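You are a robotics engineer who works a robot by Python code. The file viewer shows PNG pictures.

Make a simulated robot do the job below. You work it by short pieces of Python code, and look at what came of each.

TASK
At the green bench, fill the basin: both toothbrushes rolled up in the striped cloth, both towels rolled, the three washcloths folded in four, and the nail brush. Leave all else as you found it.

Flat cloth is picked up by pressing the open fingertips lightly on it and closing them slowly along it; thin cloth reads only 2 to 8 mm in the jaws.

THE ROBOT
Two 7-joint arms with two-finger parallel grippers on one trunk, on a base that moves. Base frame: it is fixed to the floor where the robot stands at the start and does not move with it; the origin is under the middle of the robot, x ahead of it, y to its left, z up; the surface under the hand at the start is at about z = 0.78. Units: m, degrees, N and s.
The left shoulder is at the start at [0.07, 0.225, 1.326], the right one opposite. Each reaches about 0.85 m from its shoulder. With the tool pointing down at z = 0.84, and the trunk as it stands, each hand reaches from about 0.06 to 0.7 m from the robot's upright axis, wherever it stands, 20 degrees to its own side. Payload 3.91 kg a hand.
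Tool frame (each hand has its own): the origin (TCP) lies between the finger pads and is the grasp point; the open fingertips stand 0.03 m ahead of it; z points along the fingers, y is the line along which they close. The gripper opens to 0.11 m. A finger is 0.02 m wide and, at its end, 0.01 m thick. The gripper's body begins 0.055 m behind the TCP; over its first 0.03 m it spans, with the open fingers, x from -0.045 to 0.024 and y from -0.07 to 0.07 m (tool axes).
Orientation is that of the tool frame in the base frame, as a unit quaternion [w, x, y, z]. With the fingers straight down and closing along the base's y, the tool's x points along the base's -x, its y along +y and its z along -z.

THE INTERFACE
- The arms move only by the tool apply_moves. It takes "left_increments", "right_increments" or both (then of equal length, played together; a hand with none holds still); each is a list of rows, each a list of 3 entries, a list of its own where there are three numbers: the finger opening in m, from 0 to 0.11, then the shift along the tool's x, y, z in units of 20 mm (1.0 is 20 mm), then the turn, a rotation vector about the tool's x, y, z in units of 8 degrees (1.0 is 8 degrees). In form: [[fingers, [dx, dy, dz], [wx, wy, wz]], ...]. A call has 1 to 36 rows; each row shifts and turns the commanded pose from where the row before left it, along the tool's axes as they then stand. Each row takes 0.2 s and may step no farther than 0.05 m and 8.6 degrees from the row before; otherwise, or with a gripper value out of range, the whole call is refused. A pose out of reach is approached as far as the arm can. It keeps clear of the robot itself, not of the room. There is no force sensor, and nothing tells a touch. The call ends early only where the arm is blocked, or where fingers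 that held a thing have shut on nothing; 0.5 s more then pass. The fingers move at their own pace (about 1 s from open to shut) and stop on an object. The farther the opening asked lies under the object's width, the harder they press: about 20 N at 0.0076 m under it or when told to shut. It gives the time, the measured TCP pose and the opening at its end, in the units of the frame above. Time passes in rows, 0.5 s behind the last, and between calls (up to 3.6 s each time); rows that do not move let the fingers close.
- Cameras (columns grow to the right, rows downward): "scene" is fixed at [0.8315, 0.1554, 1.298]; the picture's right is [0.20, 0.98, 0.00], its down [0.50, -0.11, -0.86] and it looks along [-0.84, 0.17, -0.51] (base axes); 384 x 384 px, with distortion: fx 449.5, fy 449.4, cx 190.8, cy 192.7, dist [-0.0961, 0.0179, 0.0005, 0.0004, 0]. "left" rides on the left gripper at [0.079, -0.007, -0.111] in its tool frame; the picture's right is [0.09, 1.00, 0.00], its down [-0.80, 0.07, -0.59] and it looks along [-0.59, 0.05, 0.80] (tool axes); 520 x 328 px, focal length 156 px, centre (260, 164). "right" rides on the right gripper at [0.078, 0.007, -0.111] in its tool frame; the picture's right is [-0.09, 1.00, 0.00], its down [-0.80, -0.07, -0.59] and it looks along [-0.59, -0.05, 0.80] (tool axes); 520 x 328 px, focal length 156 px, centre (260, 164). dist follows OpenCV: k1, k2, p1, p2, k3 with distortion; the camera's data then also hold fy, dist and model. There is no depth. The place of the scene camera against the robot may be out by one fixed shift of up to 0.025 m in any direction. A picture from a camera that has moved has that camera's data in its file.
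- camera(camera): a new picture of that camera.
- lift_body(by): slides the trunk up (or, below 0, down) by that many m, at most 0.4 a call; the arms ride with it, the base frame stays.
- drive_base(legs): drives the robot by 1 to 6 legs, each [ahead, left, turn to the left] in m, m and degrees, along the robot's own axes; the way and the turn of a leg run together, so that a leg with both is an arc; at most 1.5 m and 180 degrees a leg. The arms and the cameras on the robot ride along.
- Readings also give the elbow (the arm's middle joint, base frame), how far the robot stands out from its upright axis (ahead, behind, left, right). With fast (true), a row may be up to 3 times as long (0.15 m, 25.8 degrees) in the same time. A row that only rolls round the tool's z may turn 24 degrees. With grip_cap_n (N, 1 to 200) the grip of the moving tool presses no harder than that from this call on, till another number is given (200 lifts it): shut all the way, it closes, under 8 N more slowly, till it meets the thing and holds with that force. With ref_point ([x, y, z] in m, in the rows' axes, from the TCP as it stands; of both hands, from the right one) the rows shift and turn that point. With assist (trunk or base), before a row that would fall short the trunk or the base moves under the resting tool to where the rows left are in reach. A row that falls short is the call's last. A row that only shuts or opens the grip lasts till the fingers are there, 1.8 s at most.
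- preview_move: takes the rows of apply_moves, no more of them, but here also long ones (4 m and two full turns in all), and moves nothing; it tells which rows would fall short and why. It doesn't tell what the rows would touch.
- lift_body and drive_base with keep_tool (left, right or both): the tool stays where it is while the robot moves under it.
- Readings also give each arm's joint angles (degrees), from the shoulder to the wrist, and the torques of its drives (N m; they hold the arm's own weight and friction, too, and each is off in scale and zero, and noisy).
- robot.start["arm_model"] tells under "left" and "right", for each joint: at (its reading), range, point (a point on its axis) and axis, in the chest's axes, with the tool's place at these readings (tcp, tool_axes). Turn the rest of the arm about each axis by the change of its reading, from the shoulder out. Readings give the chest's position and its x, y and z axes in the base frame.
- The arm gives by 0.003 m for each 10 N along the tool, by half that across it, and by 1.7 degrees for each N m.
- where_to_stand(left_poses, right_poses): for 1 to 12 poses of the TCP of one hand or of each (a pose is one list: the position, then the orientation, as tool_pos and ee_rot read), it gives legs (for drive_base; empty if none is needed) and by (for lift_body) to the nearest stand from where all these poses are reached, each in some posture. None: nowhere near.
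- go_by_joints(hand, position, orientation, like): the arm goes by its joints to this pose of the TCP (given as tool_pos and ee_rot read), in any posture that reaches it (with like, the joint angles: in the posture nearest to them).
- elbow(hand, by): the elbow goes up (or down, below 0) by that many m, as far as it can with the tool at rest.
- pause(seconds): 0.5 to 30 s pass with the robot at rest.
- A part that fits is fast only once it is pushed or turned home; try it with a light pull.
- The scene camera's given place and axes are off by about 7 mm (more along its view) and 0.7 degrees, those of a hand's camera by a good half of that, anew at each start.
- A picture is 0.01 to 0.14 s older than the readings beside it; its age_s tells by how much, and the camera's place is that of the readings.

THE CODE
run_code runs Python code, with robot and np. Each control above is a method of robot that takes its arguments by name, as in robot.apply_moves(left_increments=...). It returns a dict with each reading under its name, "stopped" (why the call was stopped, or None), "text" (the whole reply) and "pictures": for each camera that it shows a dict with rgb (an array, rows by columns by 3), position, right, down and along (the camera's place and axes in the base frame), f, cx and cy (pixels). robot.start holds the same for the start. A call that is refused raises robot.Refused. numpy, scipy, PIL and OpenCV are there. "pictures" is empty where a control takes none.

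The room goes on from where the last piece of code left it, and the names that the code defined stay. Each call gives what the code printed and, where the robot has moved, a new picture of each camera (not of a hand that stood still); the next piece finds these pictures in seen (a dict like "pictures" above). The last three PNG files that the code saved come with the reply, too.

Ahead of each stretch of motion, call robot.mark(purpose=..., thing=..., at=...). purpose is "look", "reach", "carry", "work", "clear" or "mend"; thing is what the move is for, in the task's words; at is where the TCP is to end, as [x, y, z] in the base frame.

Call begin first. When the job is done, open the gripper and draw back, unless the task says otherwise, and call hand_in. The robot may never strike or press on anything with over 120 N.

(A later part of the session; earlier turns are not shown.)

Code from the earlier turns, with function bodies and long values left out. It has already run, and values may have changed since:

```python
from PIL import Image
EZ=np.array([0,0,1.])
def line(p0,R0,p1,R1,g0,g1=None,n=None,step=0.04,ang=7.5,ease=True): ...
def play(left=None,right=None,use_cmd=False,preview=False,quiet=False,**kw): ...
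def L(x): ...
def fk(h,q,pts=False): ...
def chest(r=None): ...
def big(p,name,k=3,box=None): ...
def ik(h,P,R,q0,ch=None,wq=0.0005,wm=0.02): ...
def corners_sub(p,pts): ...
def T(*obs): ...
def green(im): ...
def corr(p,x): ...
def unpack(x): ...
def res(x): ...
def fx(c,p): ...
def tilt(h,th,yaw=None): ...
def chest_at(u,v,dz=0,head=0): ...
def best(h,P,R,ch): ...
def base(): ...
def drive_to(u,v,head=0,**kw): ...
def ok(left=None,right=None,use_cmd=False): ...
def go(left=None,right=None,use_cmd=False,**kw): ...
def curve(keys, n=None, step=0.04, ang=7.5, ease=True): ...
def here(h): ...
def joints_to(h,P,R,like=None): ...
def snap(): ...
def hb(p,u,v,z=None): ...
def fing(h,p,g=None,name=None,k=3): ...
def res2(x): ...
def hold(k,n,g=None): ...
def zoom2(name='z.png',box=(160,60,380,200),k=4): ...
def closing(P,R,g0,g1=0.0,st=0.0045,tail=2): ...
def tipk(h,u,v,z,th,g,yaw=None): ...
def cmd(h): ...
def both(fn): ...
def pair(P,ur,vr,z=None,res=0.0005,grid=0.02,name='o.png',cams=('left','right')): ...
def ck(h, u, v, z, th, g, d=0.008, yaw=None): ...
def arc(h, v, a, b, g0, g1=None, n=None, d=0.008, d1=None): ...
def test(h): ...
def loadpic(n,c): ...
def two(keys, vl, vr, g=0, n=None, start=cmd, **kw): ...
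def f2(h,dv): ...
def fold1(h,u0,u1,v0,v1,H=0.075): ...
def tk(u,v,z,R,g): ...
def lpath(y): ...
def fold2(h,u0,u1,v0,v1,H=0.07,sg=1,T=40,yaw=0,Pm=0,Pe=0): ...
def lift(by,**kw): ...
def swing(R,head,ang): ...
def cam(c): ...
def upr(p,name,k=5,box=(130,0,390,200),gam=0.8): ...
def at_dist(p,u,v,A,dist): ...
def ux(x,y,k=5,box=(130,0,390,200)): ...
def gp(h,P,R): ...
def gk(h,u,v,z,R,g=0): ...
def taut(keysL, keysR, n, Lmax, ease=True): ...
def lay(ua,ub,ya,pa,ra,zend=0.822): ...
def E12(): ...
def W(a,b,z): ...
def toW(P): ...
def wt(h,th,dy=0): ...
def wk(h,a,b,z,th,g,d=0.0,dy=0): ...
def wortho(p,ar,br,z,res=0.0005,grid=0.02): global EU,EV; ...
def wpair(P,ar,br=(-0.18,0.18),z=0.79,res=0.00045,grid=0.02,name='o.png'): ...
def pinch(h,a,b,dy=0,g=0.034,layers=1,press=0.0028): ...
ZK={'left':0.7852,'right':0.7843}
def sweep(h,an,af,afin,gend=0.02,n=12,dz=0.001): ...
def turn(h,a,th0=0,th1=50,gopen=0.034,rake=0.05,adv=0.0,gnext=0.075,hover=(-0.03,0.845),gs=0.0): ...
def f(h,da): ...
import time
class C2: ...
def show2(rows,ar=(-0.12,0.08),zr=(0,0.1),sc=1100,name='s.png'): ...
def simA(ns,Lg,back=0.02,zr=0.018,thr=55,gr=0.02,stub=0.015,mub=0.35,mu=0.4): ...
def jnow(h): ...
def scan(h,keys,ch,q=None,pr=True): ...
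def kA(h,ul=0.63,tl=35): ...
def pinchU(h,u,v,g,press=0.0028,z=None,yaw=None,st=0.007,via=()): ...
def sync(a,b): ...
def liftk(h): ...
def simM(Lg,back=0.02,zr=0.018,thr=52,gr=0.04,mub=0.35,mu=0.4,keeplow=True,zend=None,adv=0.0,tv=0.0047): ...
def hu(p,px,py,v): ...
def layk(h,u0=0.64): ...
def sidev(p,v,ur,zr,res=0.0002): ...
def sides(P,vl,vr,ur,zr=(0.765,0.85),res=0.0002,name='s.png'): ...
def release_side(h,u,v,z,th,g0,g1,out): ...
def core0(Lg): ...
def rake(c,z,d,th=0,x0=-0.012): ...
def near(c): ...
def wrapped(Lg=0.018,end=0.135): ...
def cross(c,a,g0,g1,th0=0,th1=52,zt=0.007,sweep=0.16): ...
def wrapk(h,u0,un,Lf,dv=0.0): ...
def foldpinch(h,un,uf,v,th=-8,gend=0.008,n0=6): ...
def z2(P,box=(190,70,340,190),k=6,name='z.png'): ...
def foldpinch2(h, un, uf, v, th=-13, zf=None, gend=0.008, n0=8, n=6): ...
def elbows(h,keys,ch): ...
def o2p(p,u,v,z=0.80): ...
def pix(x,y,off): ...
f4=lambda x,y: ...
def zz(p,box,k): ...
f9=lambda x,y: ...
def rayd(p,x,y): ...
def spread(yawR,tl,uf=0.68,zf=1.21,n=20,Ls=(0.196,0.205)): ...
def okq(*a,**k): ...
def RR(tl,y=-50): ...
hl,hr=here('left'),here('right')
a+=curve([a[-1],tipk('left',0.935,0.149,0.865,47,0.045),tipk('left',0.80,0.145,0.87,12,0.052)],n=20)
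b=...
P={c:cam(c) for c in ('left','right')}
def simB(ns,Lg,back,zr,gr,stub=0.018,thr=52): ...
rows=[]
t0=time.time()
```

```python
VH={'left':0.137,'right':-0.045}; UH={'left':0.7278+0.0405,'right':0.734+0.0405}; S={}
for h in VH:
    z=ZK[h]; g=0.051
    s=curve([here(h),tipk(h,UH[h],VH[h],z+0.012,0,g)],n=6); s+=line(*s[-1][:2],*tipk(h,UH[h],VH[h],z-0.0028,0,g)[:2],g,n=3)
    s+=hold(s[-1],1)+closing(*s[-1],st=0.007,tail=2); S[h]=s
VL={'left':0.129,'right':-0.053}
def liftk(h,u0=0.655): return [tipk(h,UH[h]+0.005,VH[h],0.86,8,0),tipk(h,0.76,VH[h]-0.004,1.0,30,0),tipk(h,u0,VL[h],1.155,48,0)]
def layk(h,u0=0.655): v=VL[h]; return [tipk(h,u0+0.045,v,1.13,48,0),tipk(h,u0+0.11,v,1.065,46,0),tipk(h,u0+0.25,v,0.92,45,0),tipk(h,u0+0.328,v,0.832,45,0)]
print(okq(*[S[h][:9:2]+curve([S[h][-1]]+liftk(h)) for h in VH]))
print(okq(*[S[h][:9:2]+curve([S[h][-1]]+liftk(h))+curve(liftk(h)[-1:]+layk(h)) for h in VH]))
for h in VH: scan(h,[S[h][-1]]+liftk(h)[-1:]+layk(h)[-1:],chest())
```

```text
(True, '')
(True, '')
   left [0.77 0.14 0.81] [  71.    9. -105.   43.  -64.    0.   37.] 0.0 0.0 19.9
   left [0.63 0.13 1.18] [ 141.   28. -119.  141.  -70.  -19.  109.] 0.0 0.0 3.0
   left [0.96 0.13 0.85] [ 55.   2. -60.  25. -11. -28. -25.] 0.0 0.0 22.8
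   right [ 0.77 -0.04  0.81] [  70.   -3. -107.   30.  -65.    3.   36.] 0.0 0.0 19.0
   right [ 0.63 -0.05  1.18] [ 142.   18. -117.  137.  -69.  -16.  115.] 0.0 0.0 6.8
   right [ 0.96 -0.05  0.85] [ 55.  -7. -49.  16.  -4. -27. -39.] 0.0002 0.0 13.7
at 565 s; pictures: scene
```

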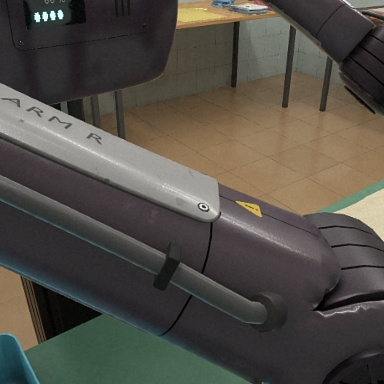

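```python
robot.mark(purpose='reach',thing='pink towel',at=L(S['left'][-1][0]))
go(S['left'],S['right']);
P={c:cam(c) for c in ('left','right')}; z2(P,(200,75,320,175),7)
```

```text
left uvz [0.7688 0.1366 0.8148] z-axis [-0.   -0.01 -1.  ] y-axis [ 1.  0. -0.] w 0.007 j [55.7, 9.2, -58.9, 37.8, -73.0, -37.7, 13.1]
right uvz [ 0.7754 -0.0437  0.8144] z-axis [-0.  0. -1.] y-axis [-1.  0.  0.] w 0.0073 j [75.1, -2.3, -120.8, 36.3, -59.2, 13.7, 46.7]
t 576.3 base uv [0.194 0.026] head 0.1 chest z 1.3024 stopped None
at 576 s; pictures: scene, right, left, z.png
```

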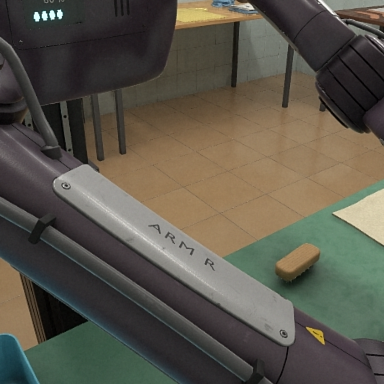

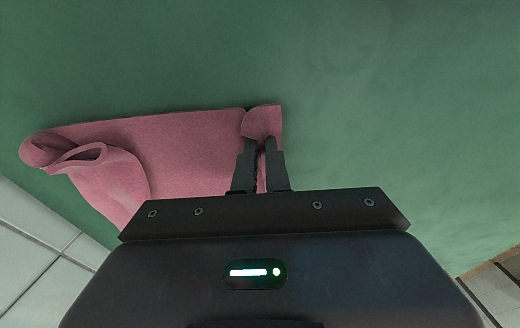

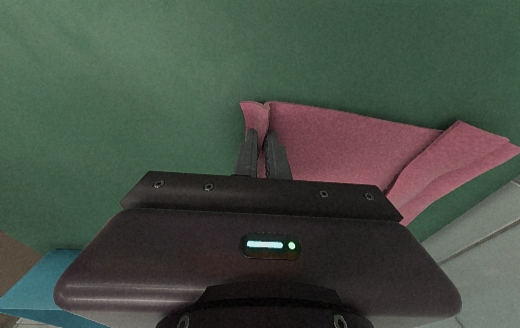

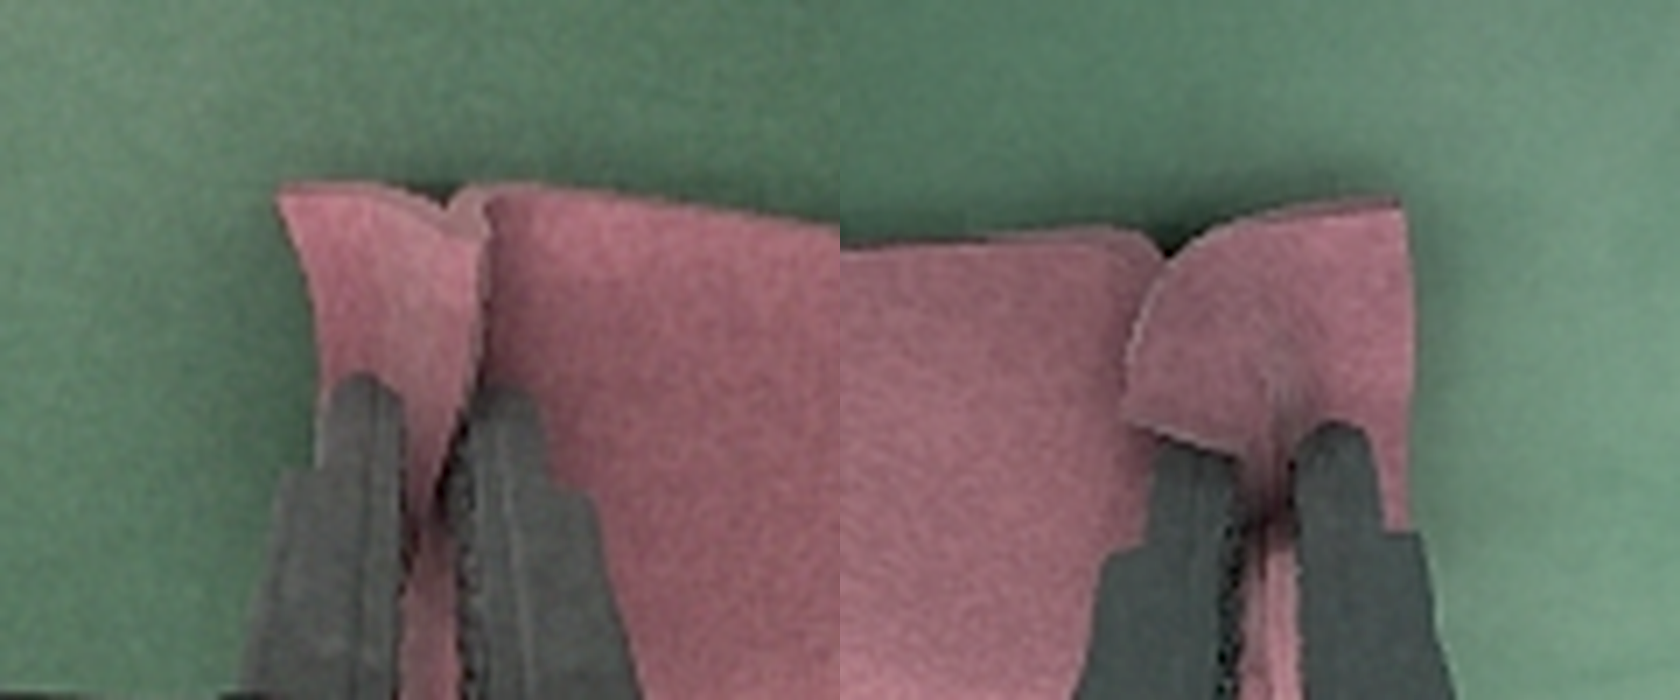

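```python
S={h:curve([cmd(h)]+liftk(h),n=17) for h in VH}
robot.mark(purpose='work',thing='pink towel',at=L(S['left'][-1][0]))
go(S['left'],S['right'],use_cmd=True);
P={c:cam(c) for c in ('left','right')}; z2(P,(130,30,400,200),3); big(cam('scene'),'a.png',3)
```

```text
left uvz [0.6328 0.1295 1.1762] z-axis [ 0.74 -0.01 -0.67] y-axis [ 0.67 -0.    0.74] w 0.0043 j [128.4, 32.4, -107.4, 139.8, -81.1, -22.3, 106.9]
right uvz [ 0.6315 -0.0528  1.1762] z-axis [ 0.74 -0.   -0.67] y-axis [-0.67  0.   -0.74] w 0.0065 j [139.2, 19.7, -115.3, 137.4, -71.9, -17.4, 114.7]
t 580.2 base uv [0.194 0.026] head 0.1 chest z 1.3037 stopped None
at 582 s; pictures: scene, right, left, z.png, a.png
```

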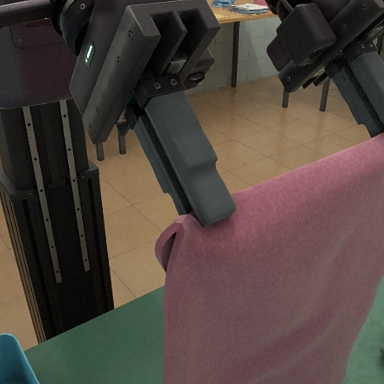

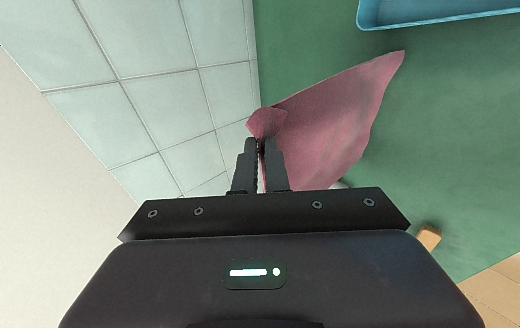

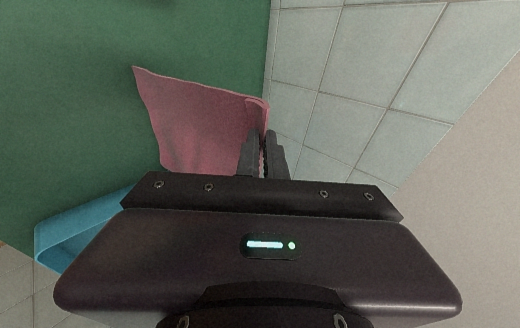

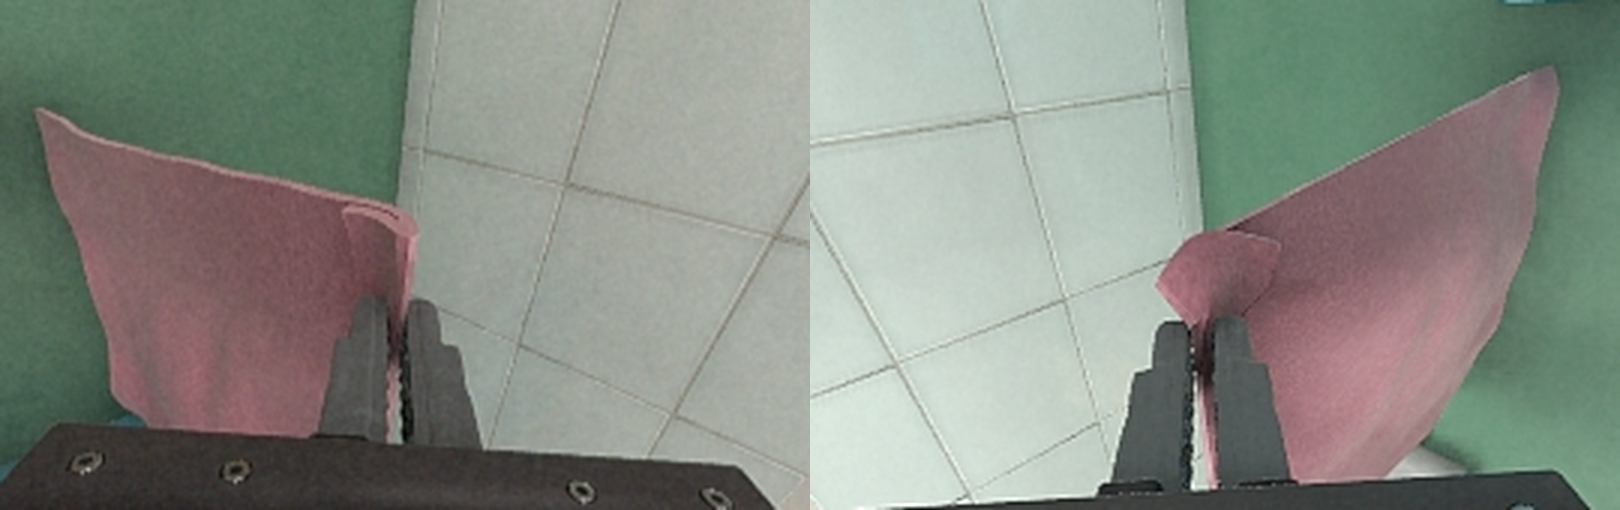

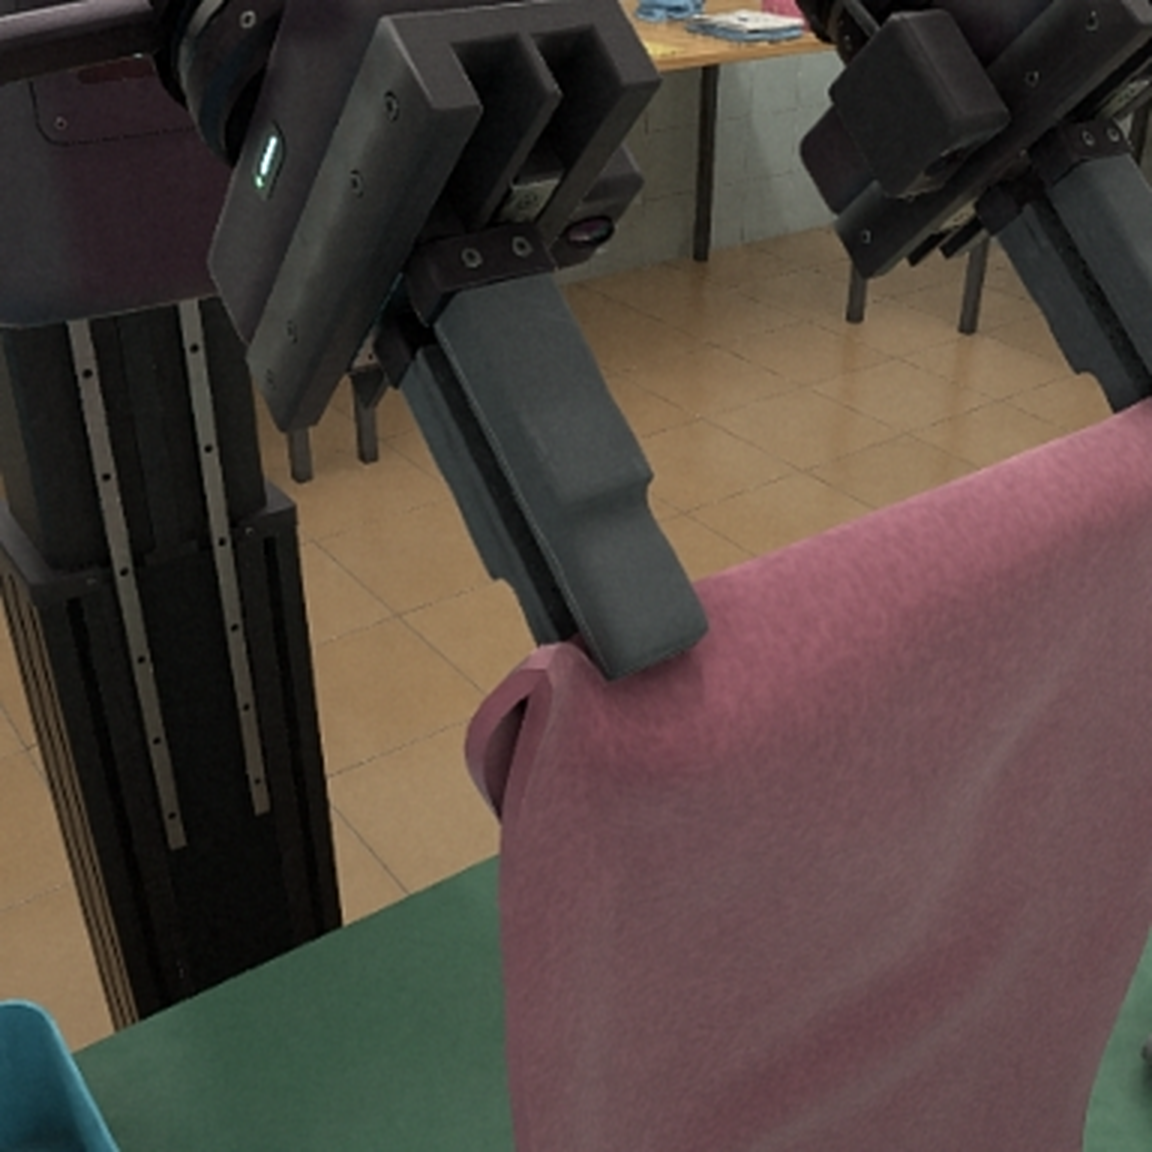

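```python
print(hb(P['left'],132,66,0.79),hb(P['right'],404,50,0.79))
def layk(h,u0=0.655): v=VL[h]; return [tipk(h,u0+0.045,v,1.138,48,0),tipk(h,u0+0.115,v,1.07,46,0),tipk(h,u0+0.25,v,0.925,45,0),tipk(h,u0+0.33,v,0.832,45,0)]
S={}
for h in VH:
    s=curve([cmd(h)]+layk(h),n=19); s+=curve([s[-1],tipk(h,0.979,VL[h],0.815,48,0),tipk(h,0.965,VL[h],0.7985+(ZK[h]-0.785),52,0)],n=5); S[h]=s
robot.mark(purpose='work',thing='pink towel',at=L(S['left'][-1][0]))
go(S['left'],S['right'],use_cmd=True);
P={c:cam(c) for c in ('left','right')}; z2(P,(200,70,320,170),7)
```

```text
[0.6508 0.1493 0.79  ] [ 0.6425 -0.103   0.79  ]
PREVIEW: right hand would fall short: row 19 (row 19: the arm is stretched; short by 0.007 m and 0.0 degrees; another posture of the arm reaches the last pose; with assist the robot looks for a place from which the rows are in reach)
Traceback (most recent call last):
  File "code222", line 8, in <module>
    go(S['left'],S['right'],use_cmd=True);
    ~~^^^^^^^^^^^^^^^^^^^^^^^^^^^^^^^^^^^
  File "code15", line 21, in go
    if not ok(left,right,use_cmd): raise Exception('not in reach')
                                   ^^^^^^^^^^^^^^^^^^^^^^^^^^^^^^^
Exception: not in reach
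at 583 s; pictures: scene
```

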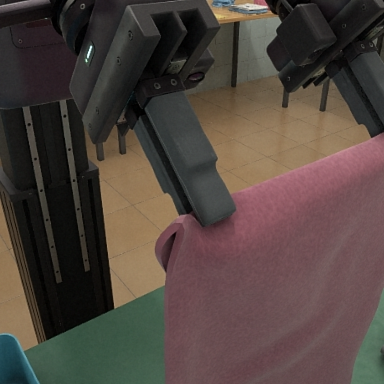

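```python
def layk(h,u0=0.655): v=VL[h]; return [tipk(h,u0+0.04,v,1.14,48,0),tipk(h,u0+0.108,v,1.072,47,0),tipk(h,u0+0.243,v,0.925,48,0),tipk(h,0.975,v,0.832,49,0)]
S={}
for h in VH:
    s=curve([cmd(h)]+layk(h),n=19); s+=curve([s[-1],tipk(h,0.969,VL[h],0.815,50,0),tipk(h,0.955,VL[h],0.7985+(ZK[h]-0.785),52,0)],n=5); S[h]=s
go(S['left'],S['right'],use_cmd=True);
P={c:cam(c) for c in ('left','right')}; z2(P,(200,70,320,170),7)
```

```text
left uvz [0.9318 0.1289 0.8178] z-axis [ 0.79 -0.   -0.62] y-axis [0.62 0.   0.79] w 0.0043 j [66.6, 3.7, -126.0, 34.4, -10.3, -22.5, 40.7]
right uvz [ 0.9312 -0.0526  0.8179] z-axis [ 0.79 -0.   -0.61] y-axis [-0.61  0.   -0.79] w 0.0065 j [65.1, -1.5, -126.3, 29.1, -12.0, -22.3, 41.9]
t 591.5 base uv [0.194 0.026] head 0.1 chest z 1.3049 stopped None
at 592 s; pictures: scene, right, left, z.png
```

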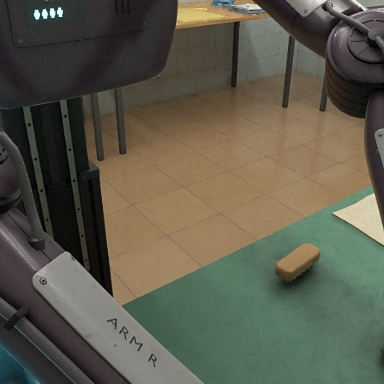

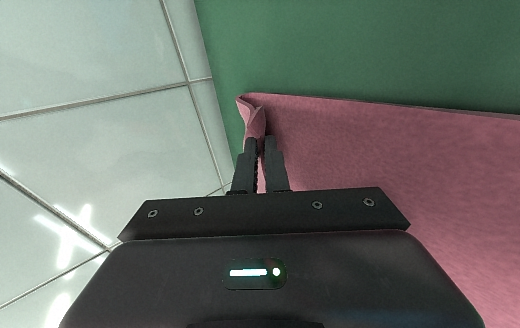

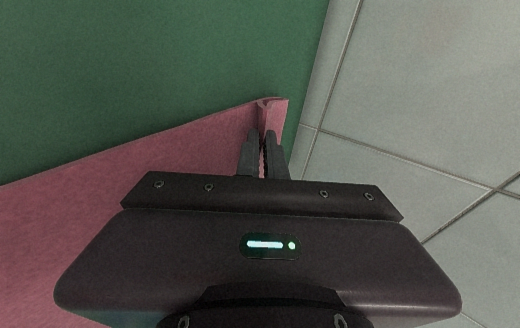

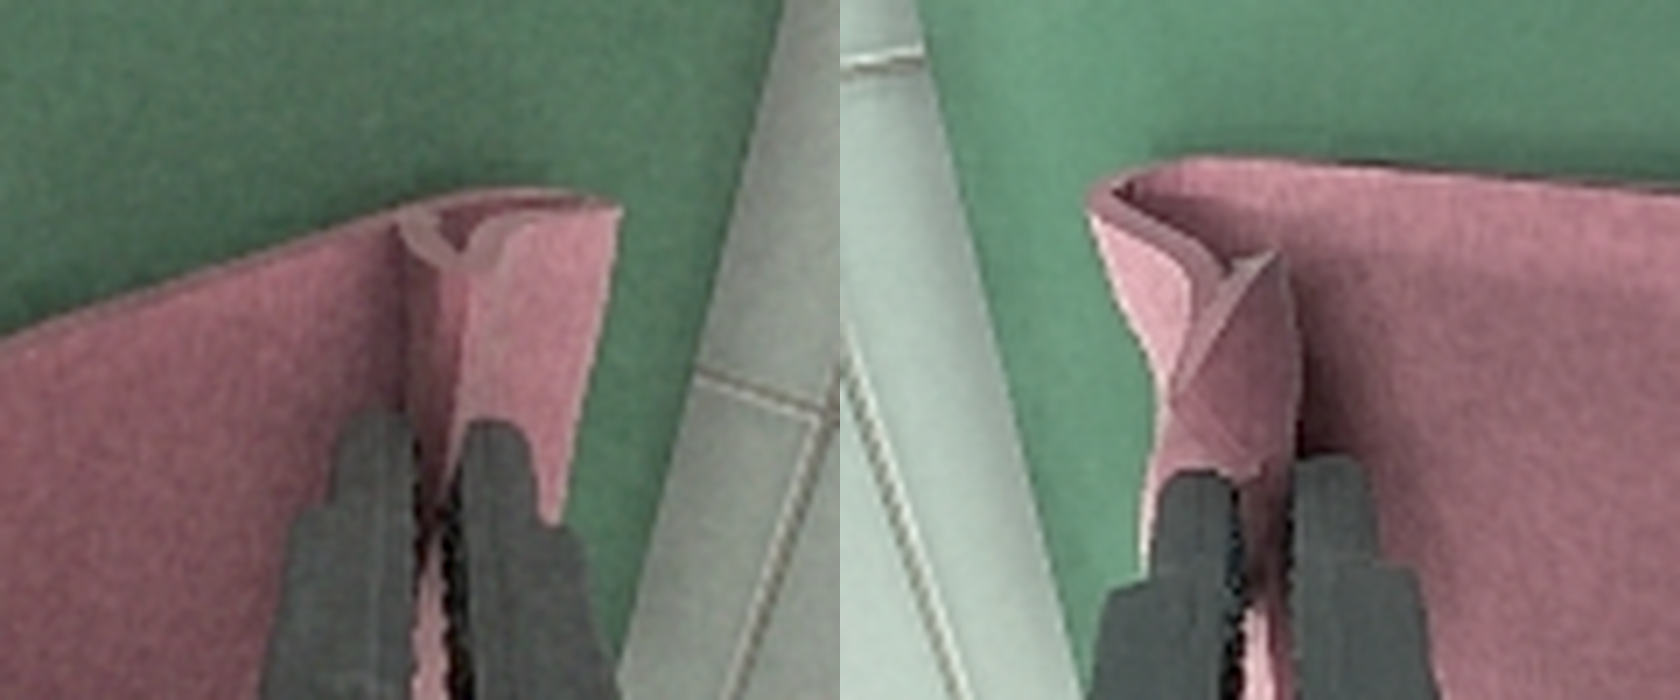

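```python
sides(P,0.160,-0.098,(0.88,1.01),res=0.00017)
```

```text
at 592 s; pictures: s.png
```

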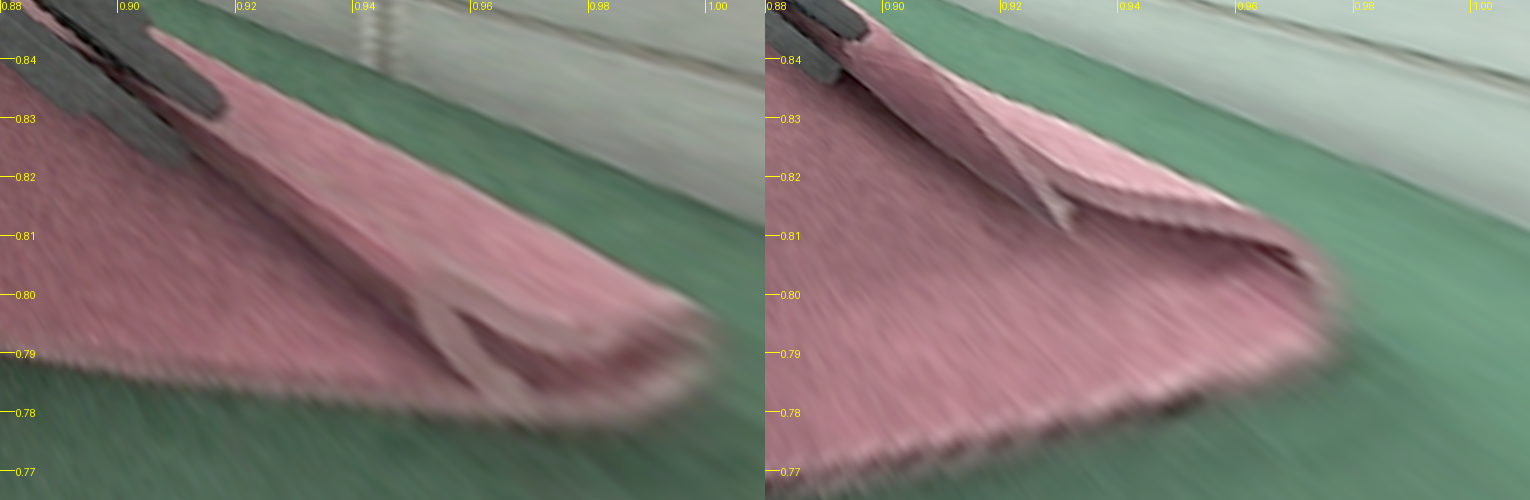

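```python
S={}
for h,sg in (('left',1),('right',-1)):
    s=release_side(h,0.955,VL[h],0.7985+(ZK[h]-0.785),52,0.005,0.016,0.06)
    S[h]=s
robot.mark(purpose='clear',thing='pink towel',at=L(S['left'][-1][0]))
go(S['left'],S['right'],use_cmd=True,quiet=True);
P0={c:cam(c) for c in ('left','right')}; z2(P0,(220,110,310,190),9,'a.png')
S={h:curve([cmd(h),tipk(h,0.935,VL[h]+sg*0.058,0.835,45,0.025),tipk(h,0.82,VL[h]+sg*0.015,0.87,14,0.054)],n=10) for h,sg in (('left',1),('right',-1))}
robot.mark(purpose='reach',thing='pink towel',at=L(S['left'][-1][0]))
go(S['left'],S['right'],use_cmd=True);
P={c:cam(c) for c in ('left','right')}; pair(P,(0.6,1.06),(-0.16,0.2),0.785)
```

```text
left uvz [0.8134 0.1443 0.8992] z-axis [ 0.24 -0.   -0.97] y-axis [ 0.97 -0.    0.24] w 0.0545 j [83.5, 19.1, -109.0, 64.8, -58.4, -7.1, 47.0]
right uvz [ 0.8127 -0.067   0.8995] z-axis [ 0.24  0.   -0.97] y-axis [-0.97 -0.   -0.24] w 0.0543 j [82.0, 14.7, -106.6, 61.6, -60.3, -8.7, 47.6]
t 598.2 base uv [0.194 0.026] head 0.1 chest z 1.3046 stopped None
at 598 s; pictures: scene, right, left, a.png, o.png
```

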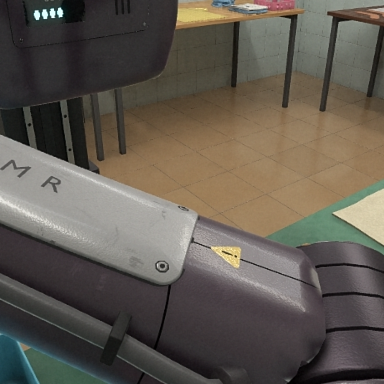

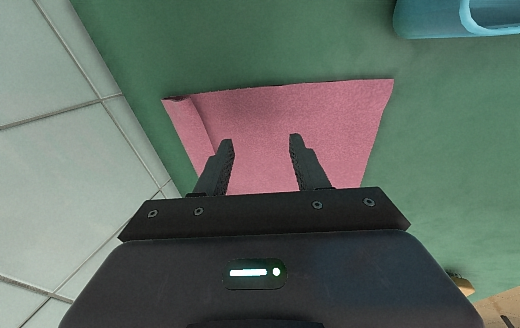

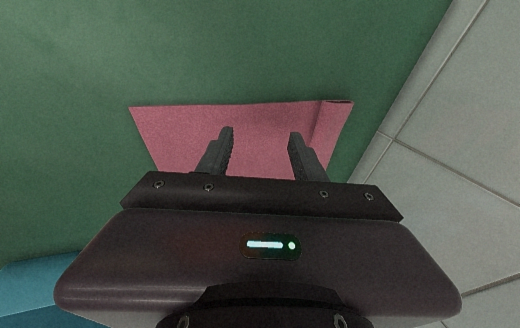

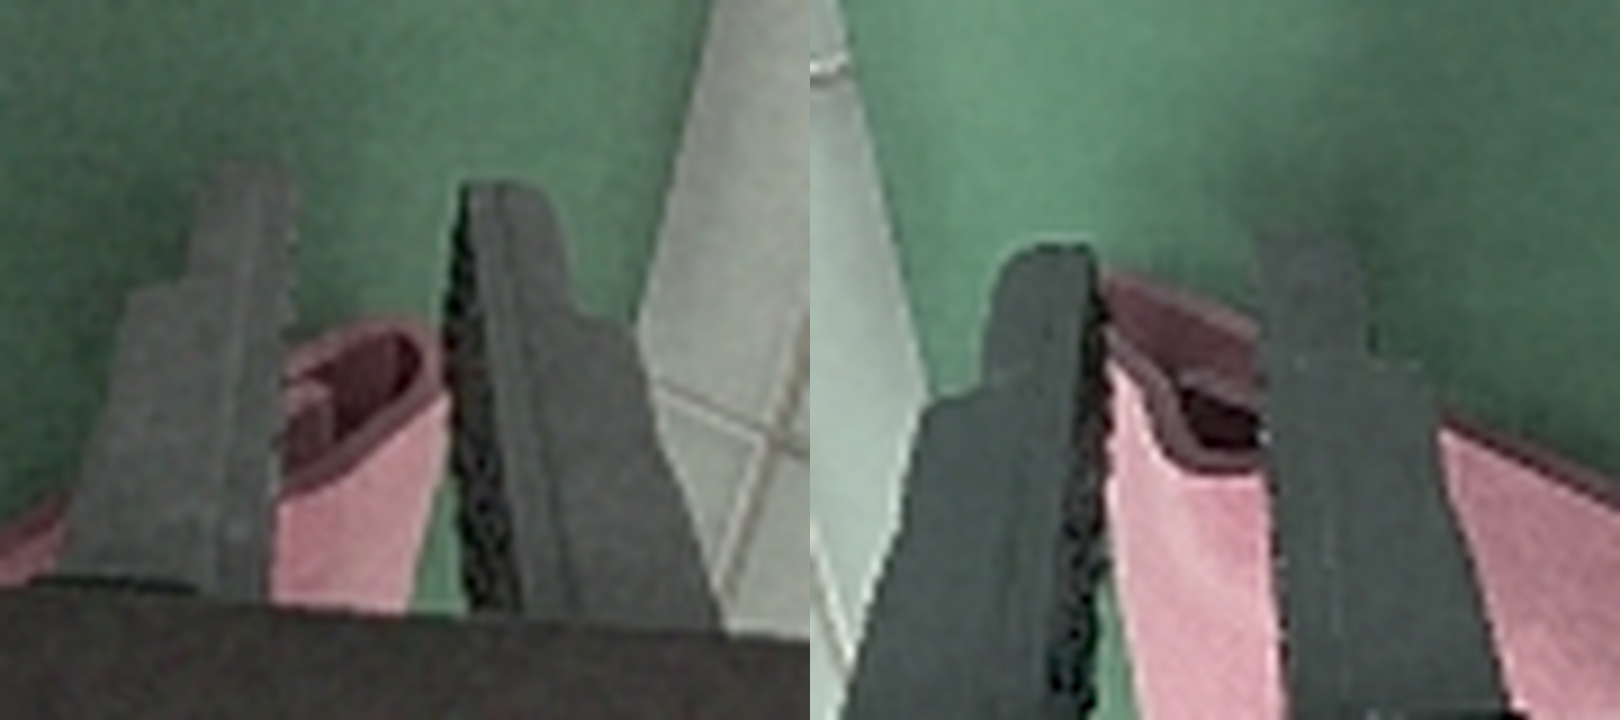

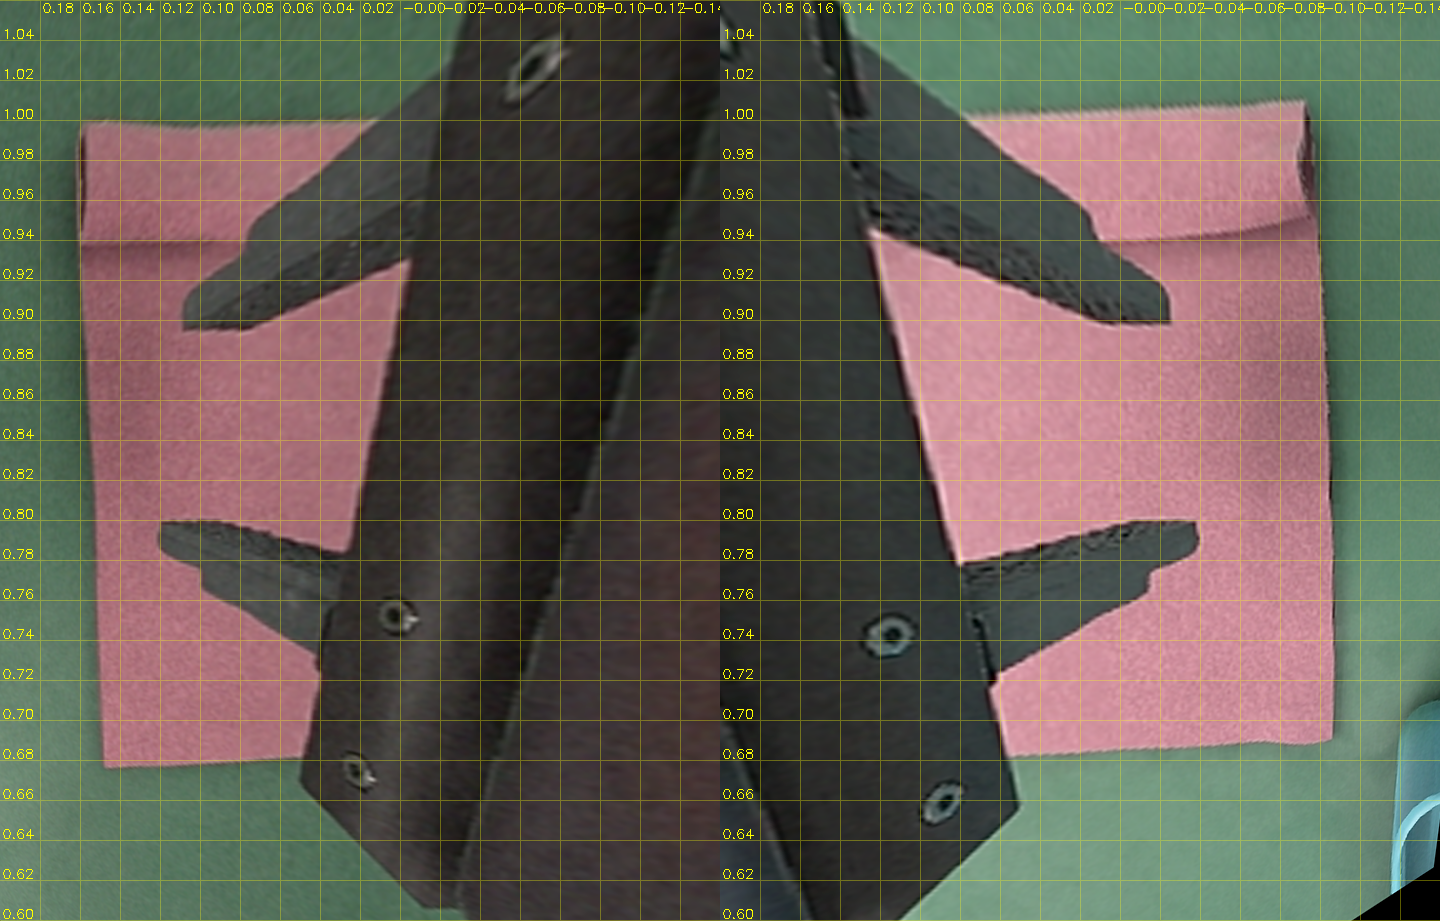

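```python
VH={'left':0.112,'right':-0.070}; UH={'left':0.7195,'right':0.728}; S={}
for h in VH:
    z=ZK[h]; g=0.051
    s=curve([here(h),tipk(h,UH[h],VH[h],z+0.012,0,g)],n=6); s+=line(*s[-1][:2],*tipk(h,UH[h],VH[h],z-0.0028,0,g)[:2],g,n=3)
    s+=hold(s[-1],1)+closing(*s[-1],st=0.007,tail=2); S[h]=s
robot.mark(purpose='reach',thing='pink towel',at=L(S['left'][-1][0]))
go(S['left'],S['right']);
P={c:cam(c) for c in ('left','right')}; pair(P,(0.66,1.02),(-0.15,0.2),0.787)
```

```text
left uvz [0.7195 0.1112 0.815 ] z-axis [-0.  0. -1.] y-axis [ 1. -0. -0.] w 0.007 j [74.6, 13.1, -111.0, 61.6, -61.6, -2.1, 50.9]
right uvz [ 0.7274 -0.0698  0.814 ] z-axis [-0.  0. -1.] y-axis [-1.  0.  0.] w 0.0073 j [73.4, 12.9, -108.8, 58.6, -62.5, -2.5, 47.9]
t 609.7 base uv [0.194 0.026] head 0.1 chest z 1.304 stopped None
at 610 s; pictures: scene, right, left, o.png
```

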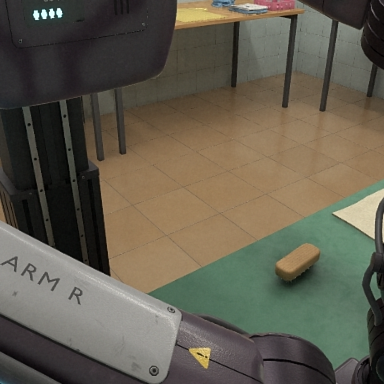

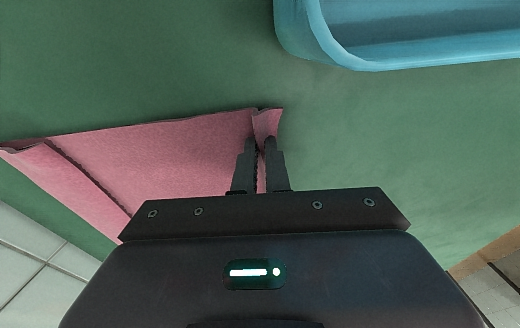

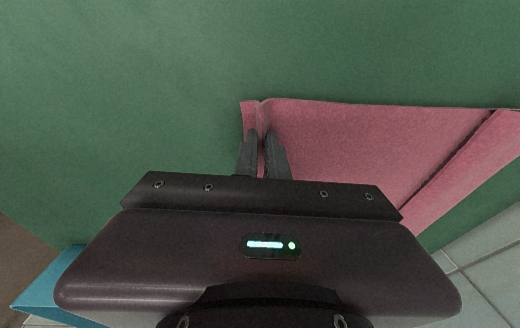

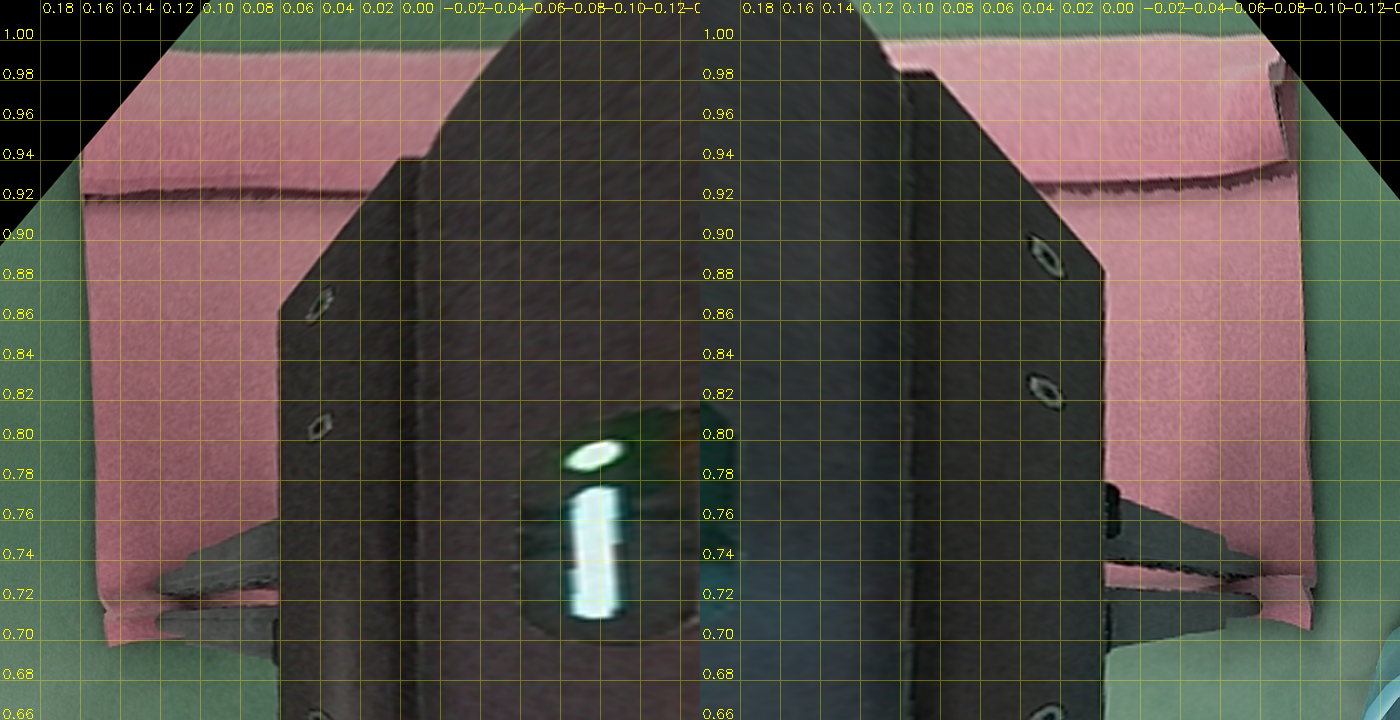

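```python
S={}; Lf=0.20; sl_=0.038
for h in VH:
    u0=UH[h]; v0=VH[h]; un=u0+Lf-0.215; vv=lambda u:v0+sl_*(u-u0)
    s=curve([cmd(h),tipk(h,u0-0.017,vv(u0-0.017),0.792,0,0),tipk(h,un-Lf,vv(un-Lf),0.796,2,0)],n=11)
    ks=[]
    for a,k,t in ((25,0.95,5),(55,0.90,10),(90,0.86,12),(122,0.87,16),(150,0.88,20)):
        u=un-Lf*np.cos(np.radians(a))*k; ks.append(tipk(h,u,vv(u),0.785+Lf*np.sin(np.radians(a))*k,t,0))
    u=un+Lf-0.027; ks.append(tipk(h,u,vv(u),0.806,23,0))
    s+=curve([s[-1]]+ks,n=19); S[h]=s
robot.mark(purpose='work',thing='pink towel',at=L(S['left'][-1][0]))
go(S['left'],S['right'],use_cmd=True);
P={c:cam(c) for c in ('left','right')}; pair(P,(0.66,0.94),(-0.15,0.2),0.79)
```

```text
left uvz [0.8657 0.117  0.8336] z-axis [ 0.39  0.   -0.92] y-axis [0.92 0.   0.39] w 0.0046 j [75.1, 6.1, -115.1, 42.9, -43.8, -7.6, 42.7]
right uvz [ 0.8749 -0.0635  0.8341] z-axis [ 0.39  0.   -0.92] y-axis [-0.92 -0.   -0.39] w 0.0062 j [74.2, 2.5, -115.2, 36.5, -44.0, -5.0, 40.7]
t 616.3 base uv [0.194 0.026] head 0.1 chest z 1.3032 stopped None
at 616 s; pictures: scene, right, left, o.png
```

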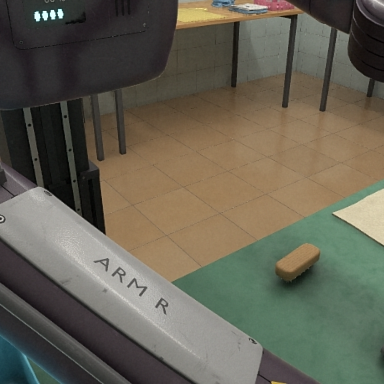

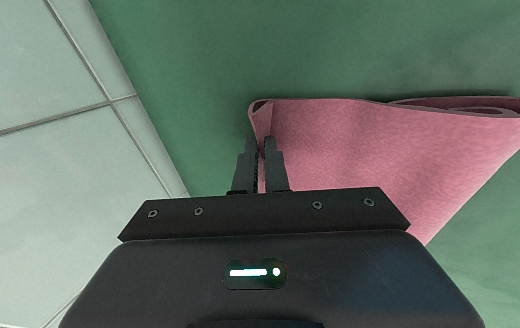

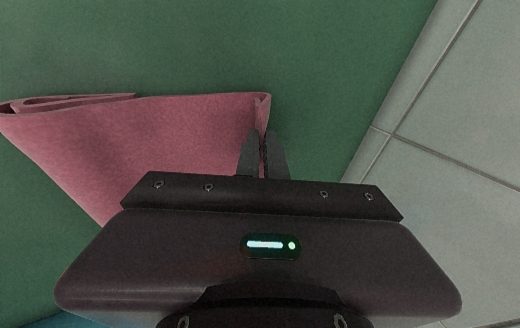

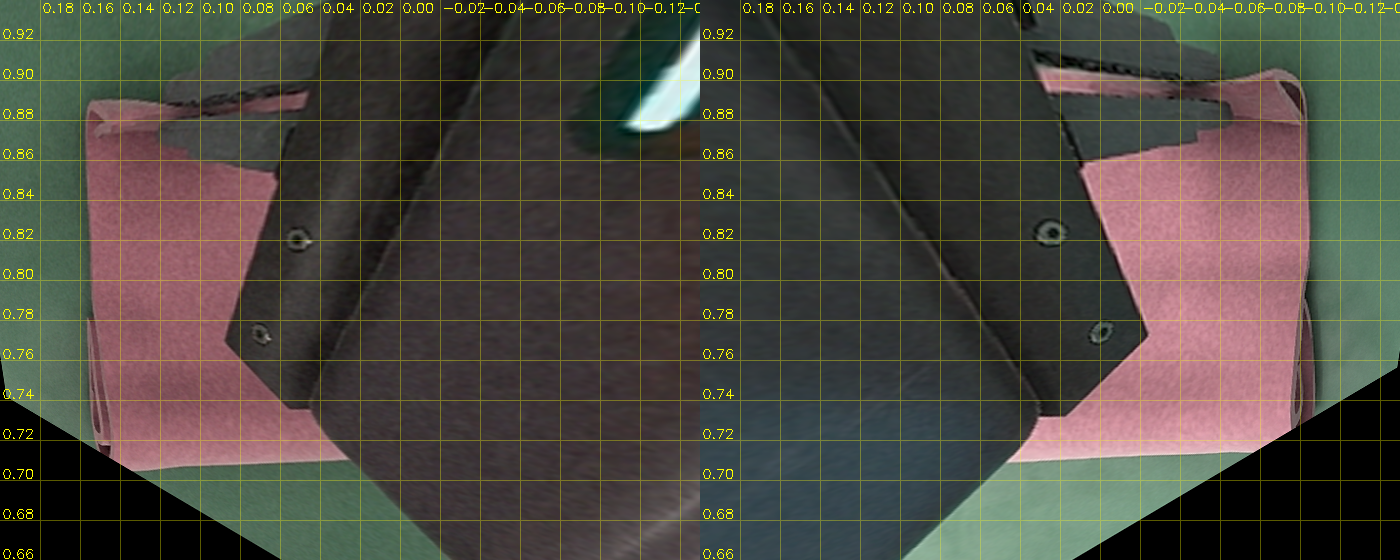

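```python
a_=zz(P['left'],(0,80,160,135),10); b_=zz(P['right'],(360,80,520,135),10); Image.fromarray(np.vstack([a_,b_])).save('a.png')
sides(P,0.155,-0.104,(0.69,0.82),zr=(0.765,0.83),res=0.00017)
```

```text
at 616 s; pictures: a.png, s.png
```

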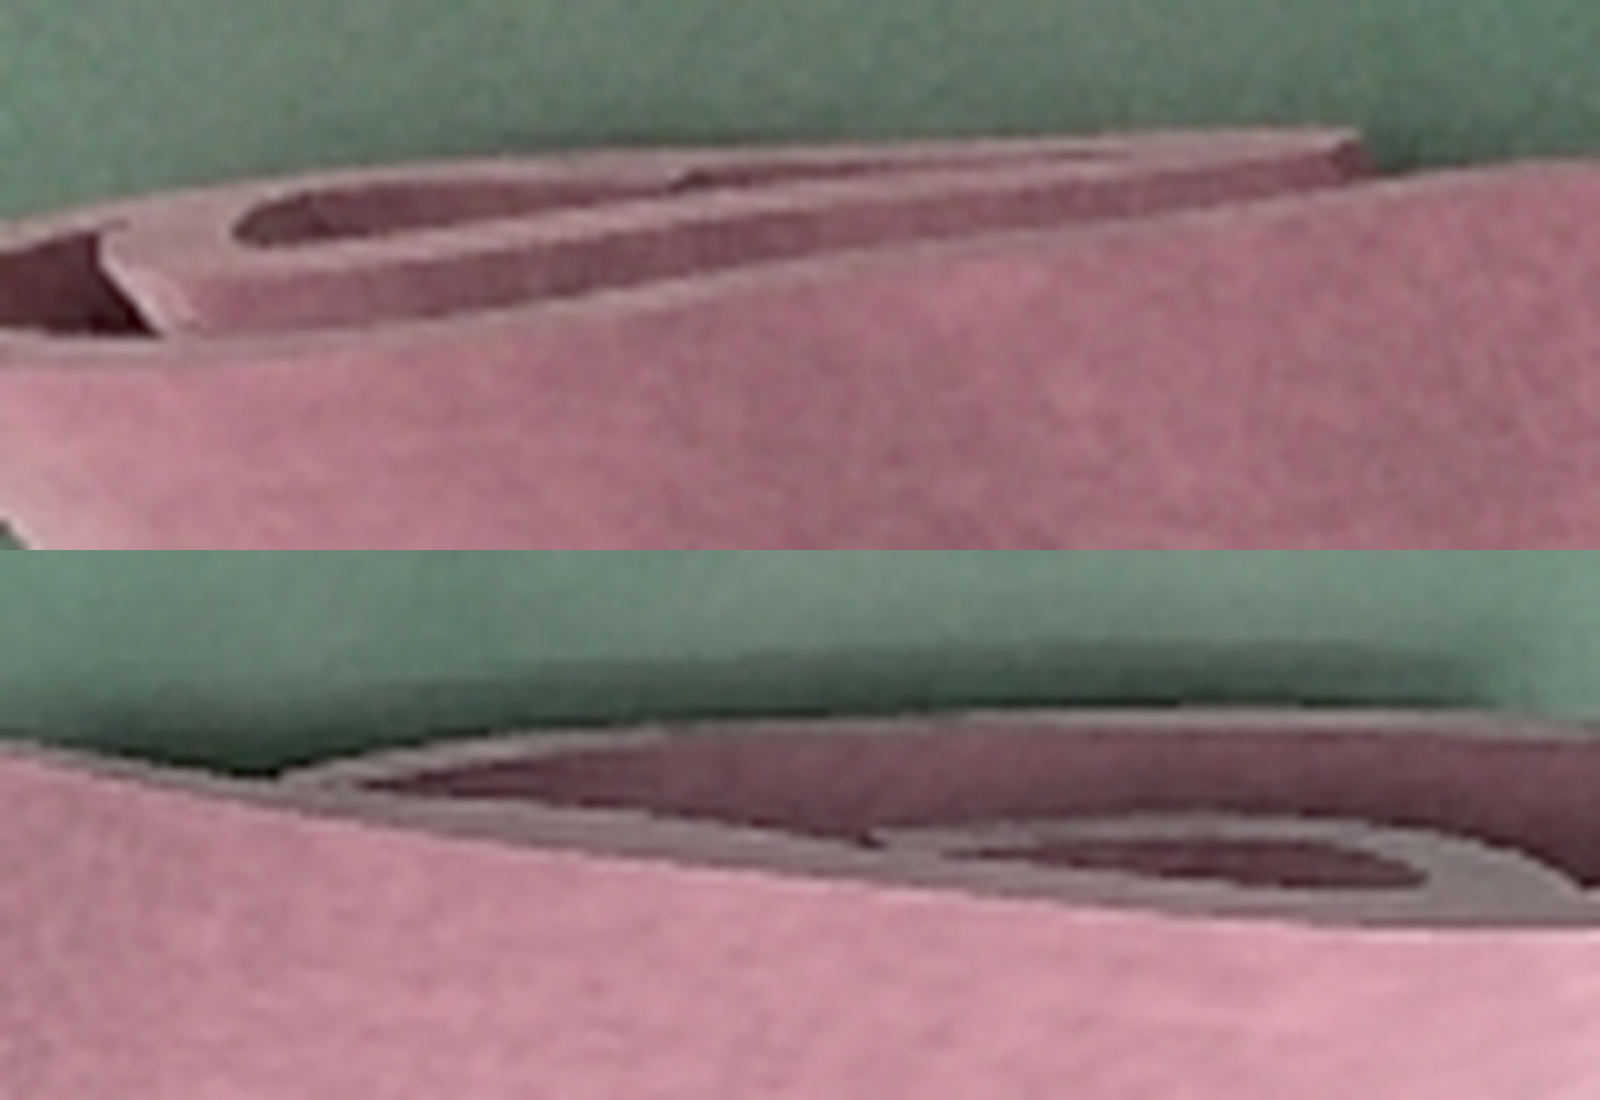

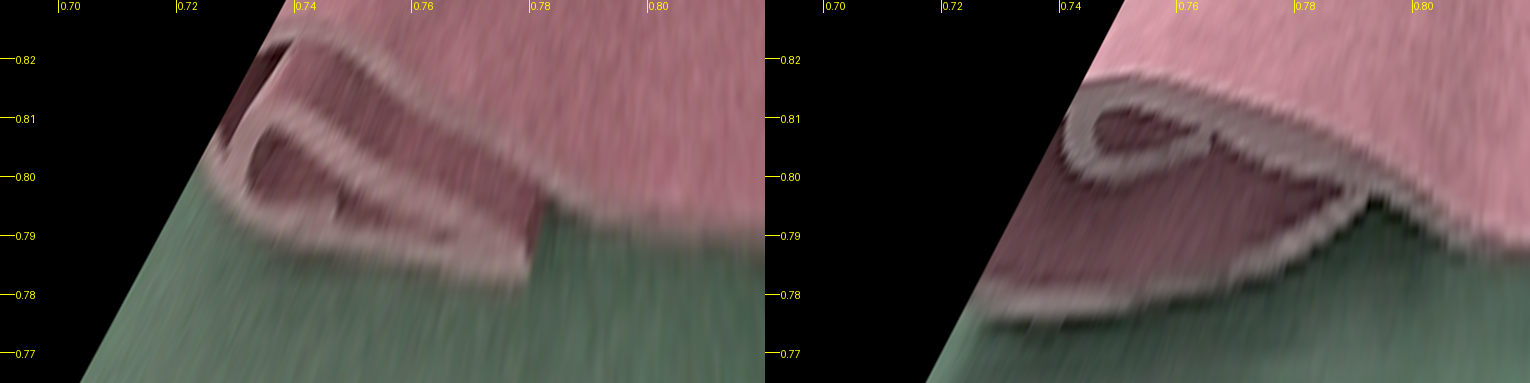

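```python
S={}
for h in VH:
    du=UH[h]-UH['left']; v=VH[h]+sl_*0.19
    S[h]=curve([cmd(h),tipk(h,0.893+du,v,0.845,28,0),tipk(h,0.912+du,v,0.862,32,0),tipk(h,0.917+du,v,0.835,33,0),tipk(h,0.915+du,v,0.808,33,0)],n=10)
robot.mark(purpose='work',thing='pink towel',at=L(S['left'][-1][0]))
go(S['left'],S['right'],use_cmd=True);
P={c:cam(c) for c in ('left','right')}; pair(P,(0.66,0.96),(-0.15,0.2),0.79)
```

```text
left uvz [0.8983 0.1189 0.8334] z-axis [ 0.54 -0.   -0.84] y-axis [ 0.84 -0.    0.54] w 0.0046 j [73.3, 5.7, -117.4, 40.8, -33.5, -12.6, 41.1]
right uvz [ 0.9071 -0.0633  0.8338] z-axis [ 0.54  0.   -0.84] y-axis [-0.84  0.01 -0.54] w 0.0062 j [71.6, 2.2, -115.2, 34.2, -34.0, -11.5, 38.4]
t 619.8 base uv [0.194 0.026] head 0.1 chest z 1.304 stopped None
at 620 s; pictures: scene, right, left, o.png
```

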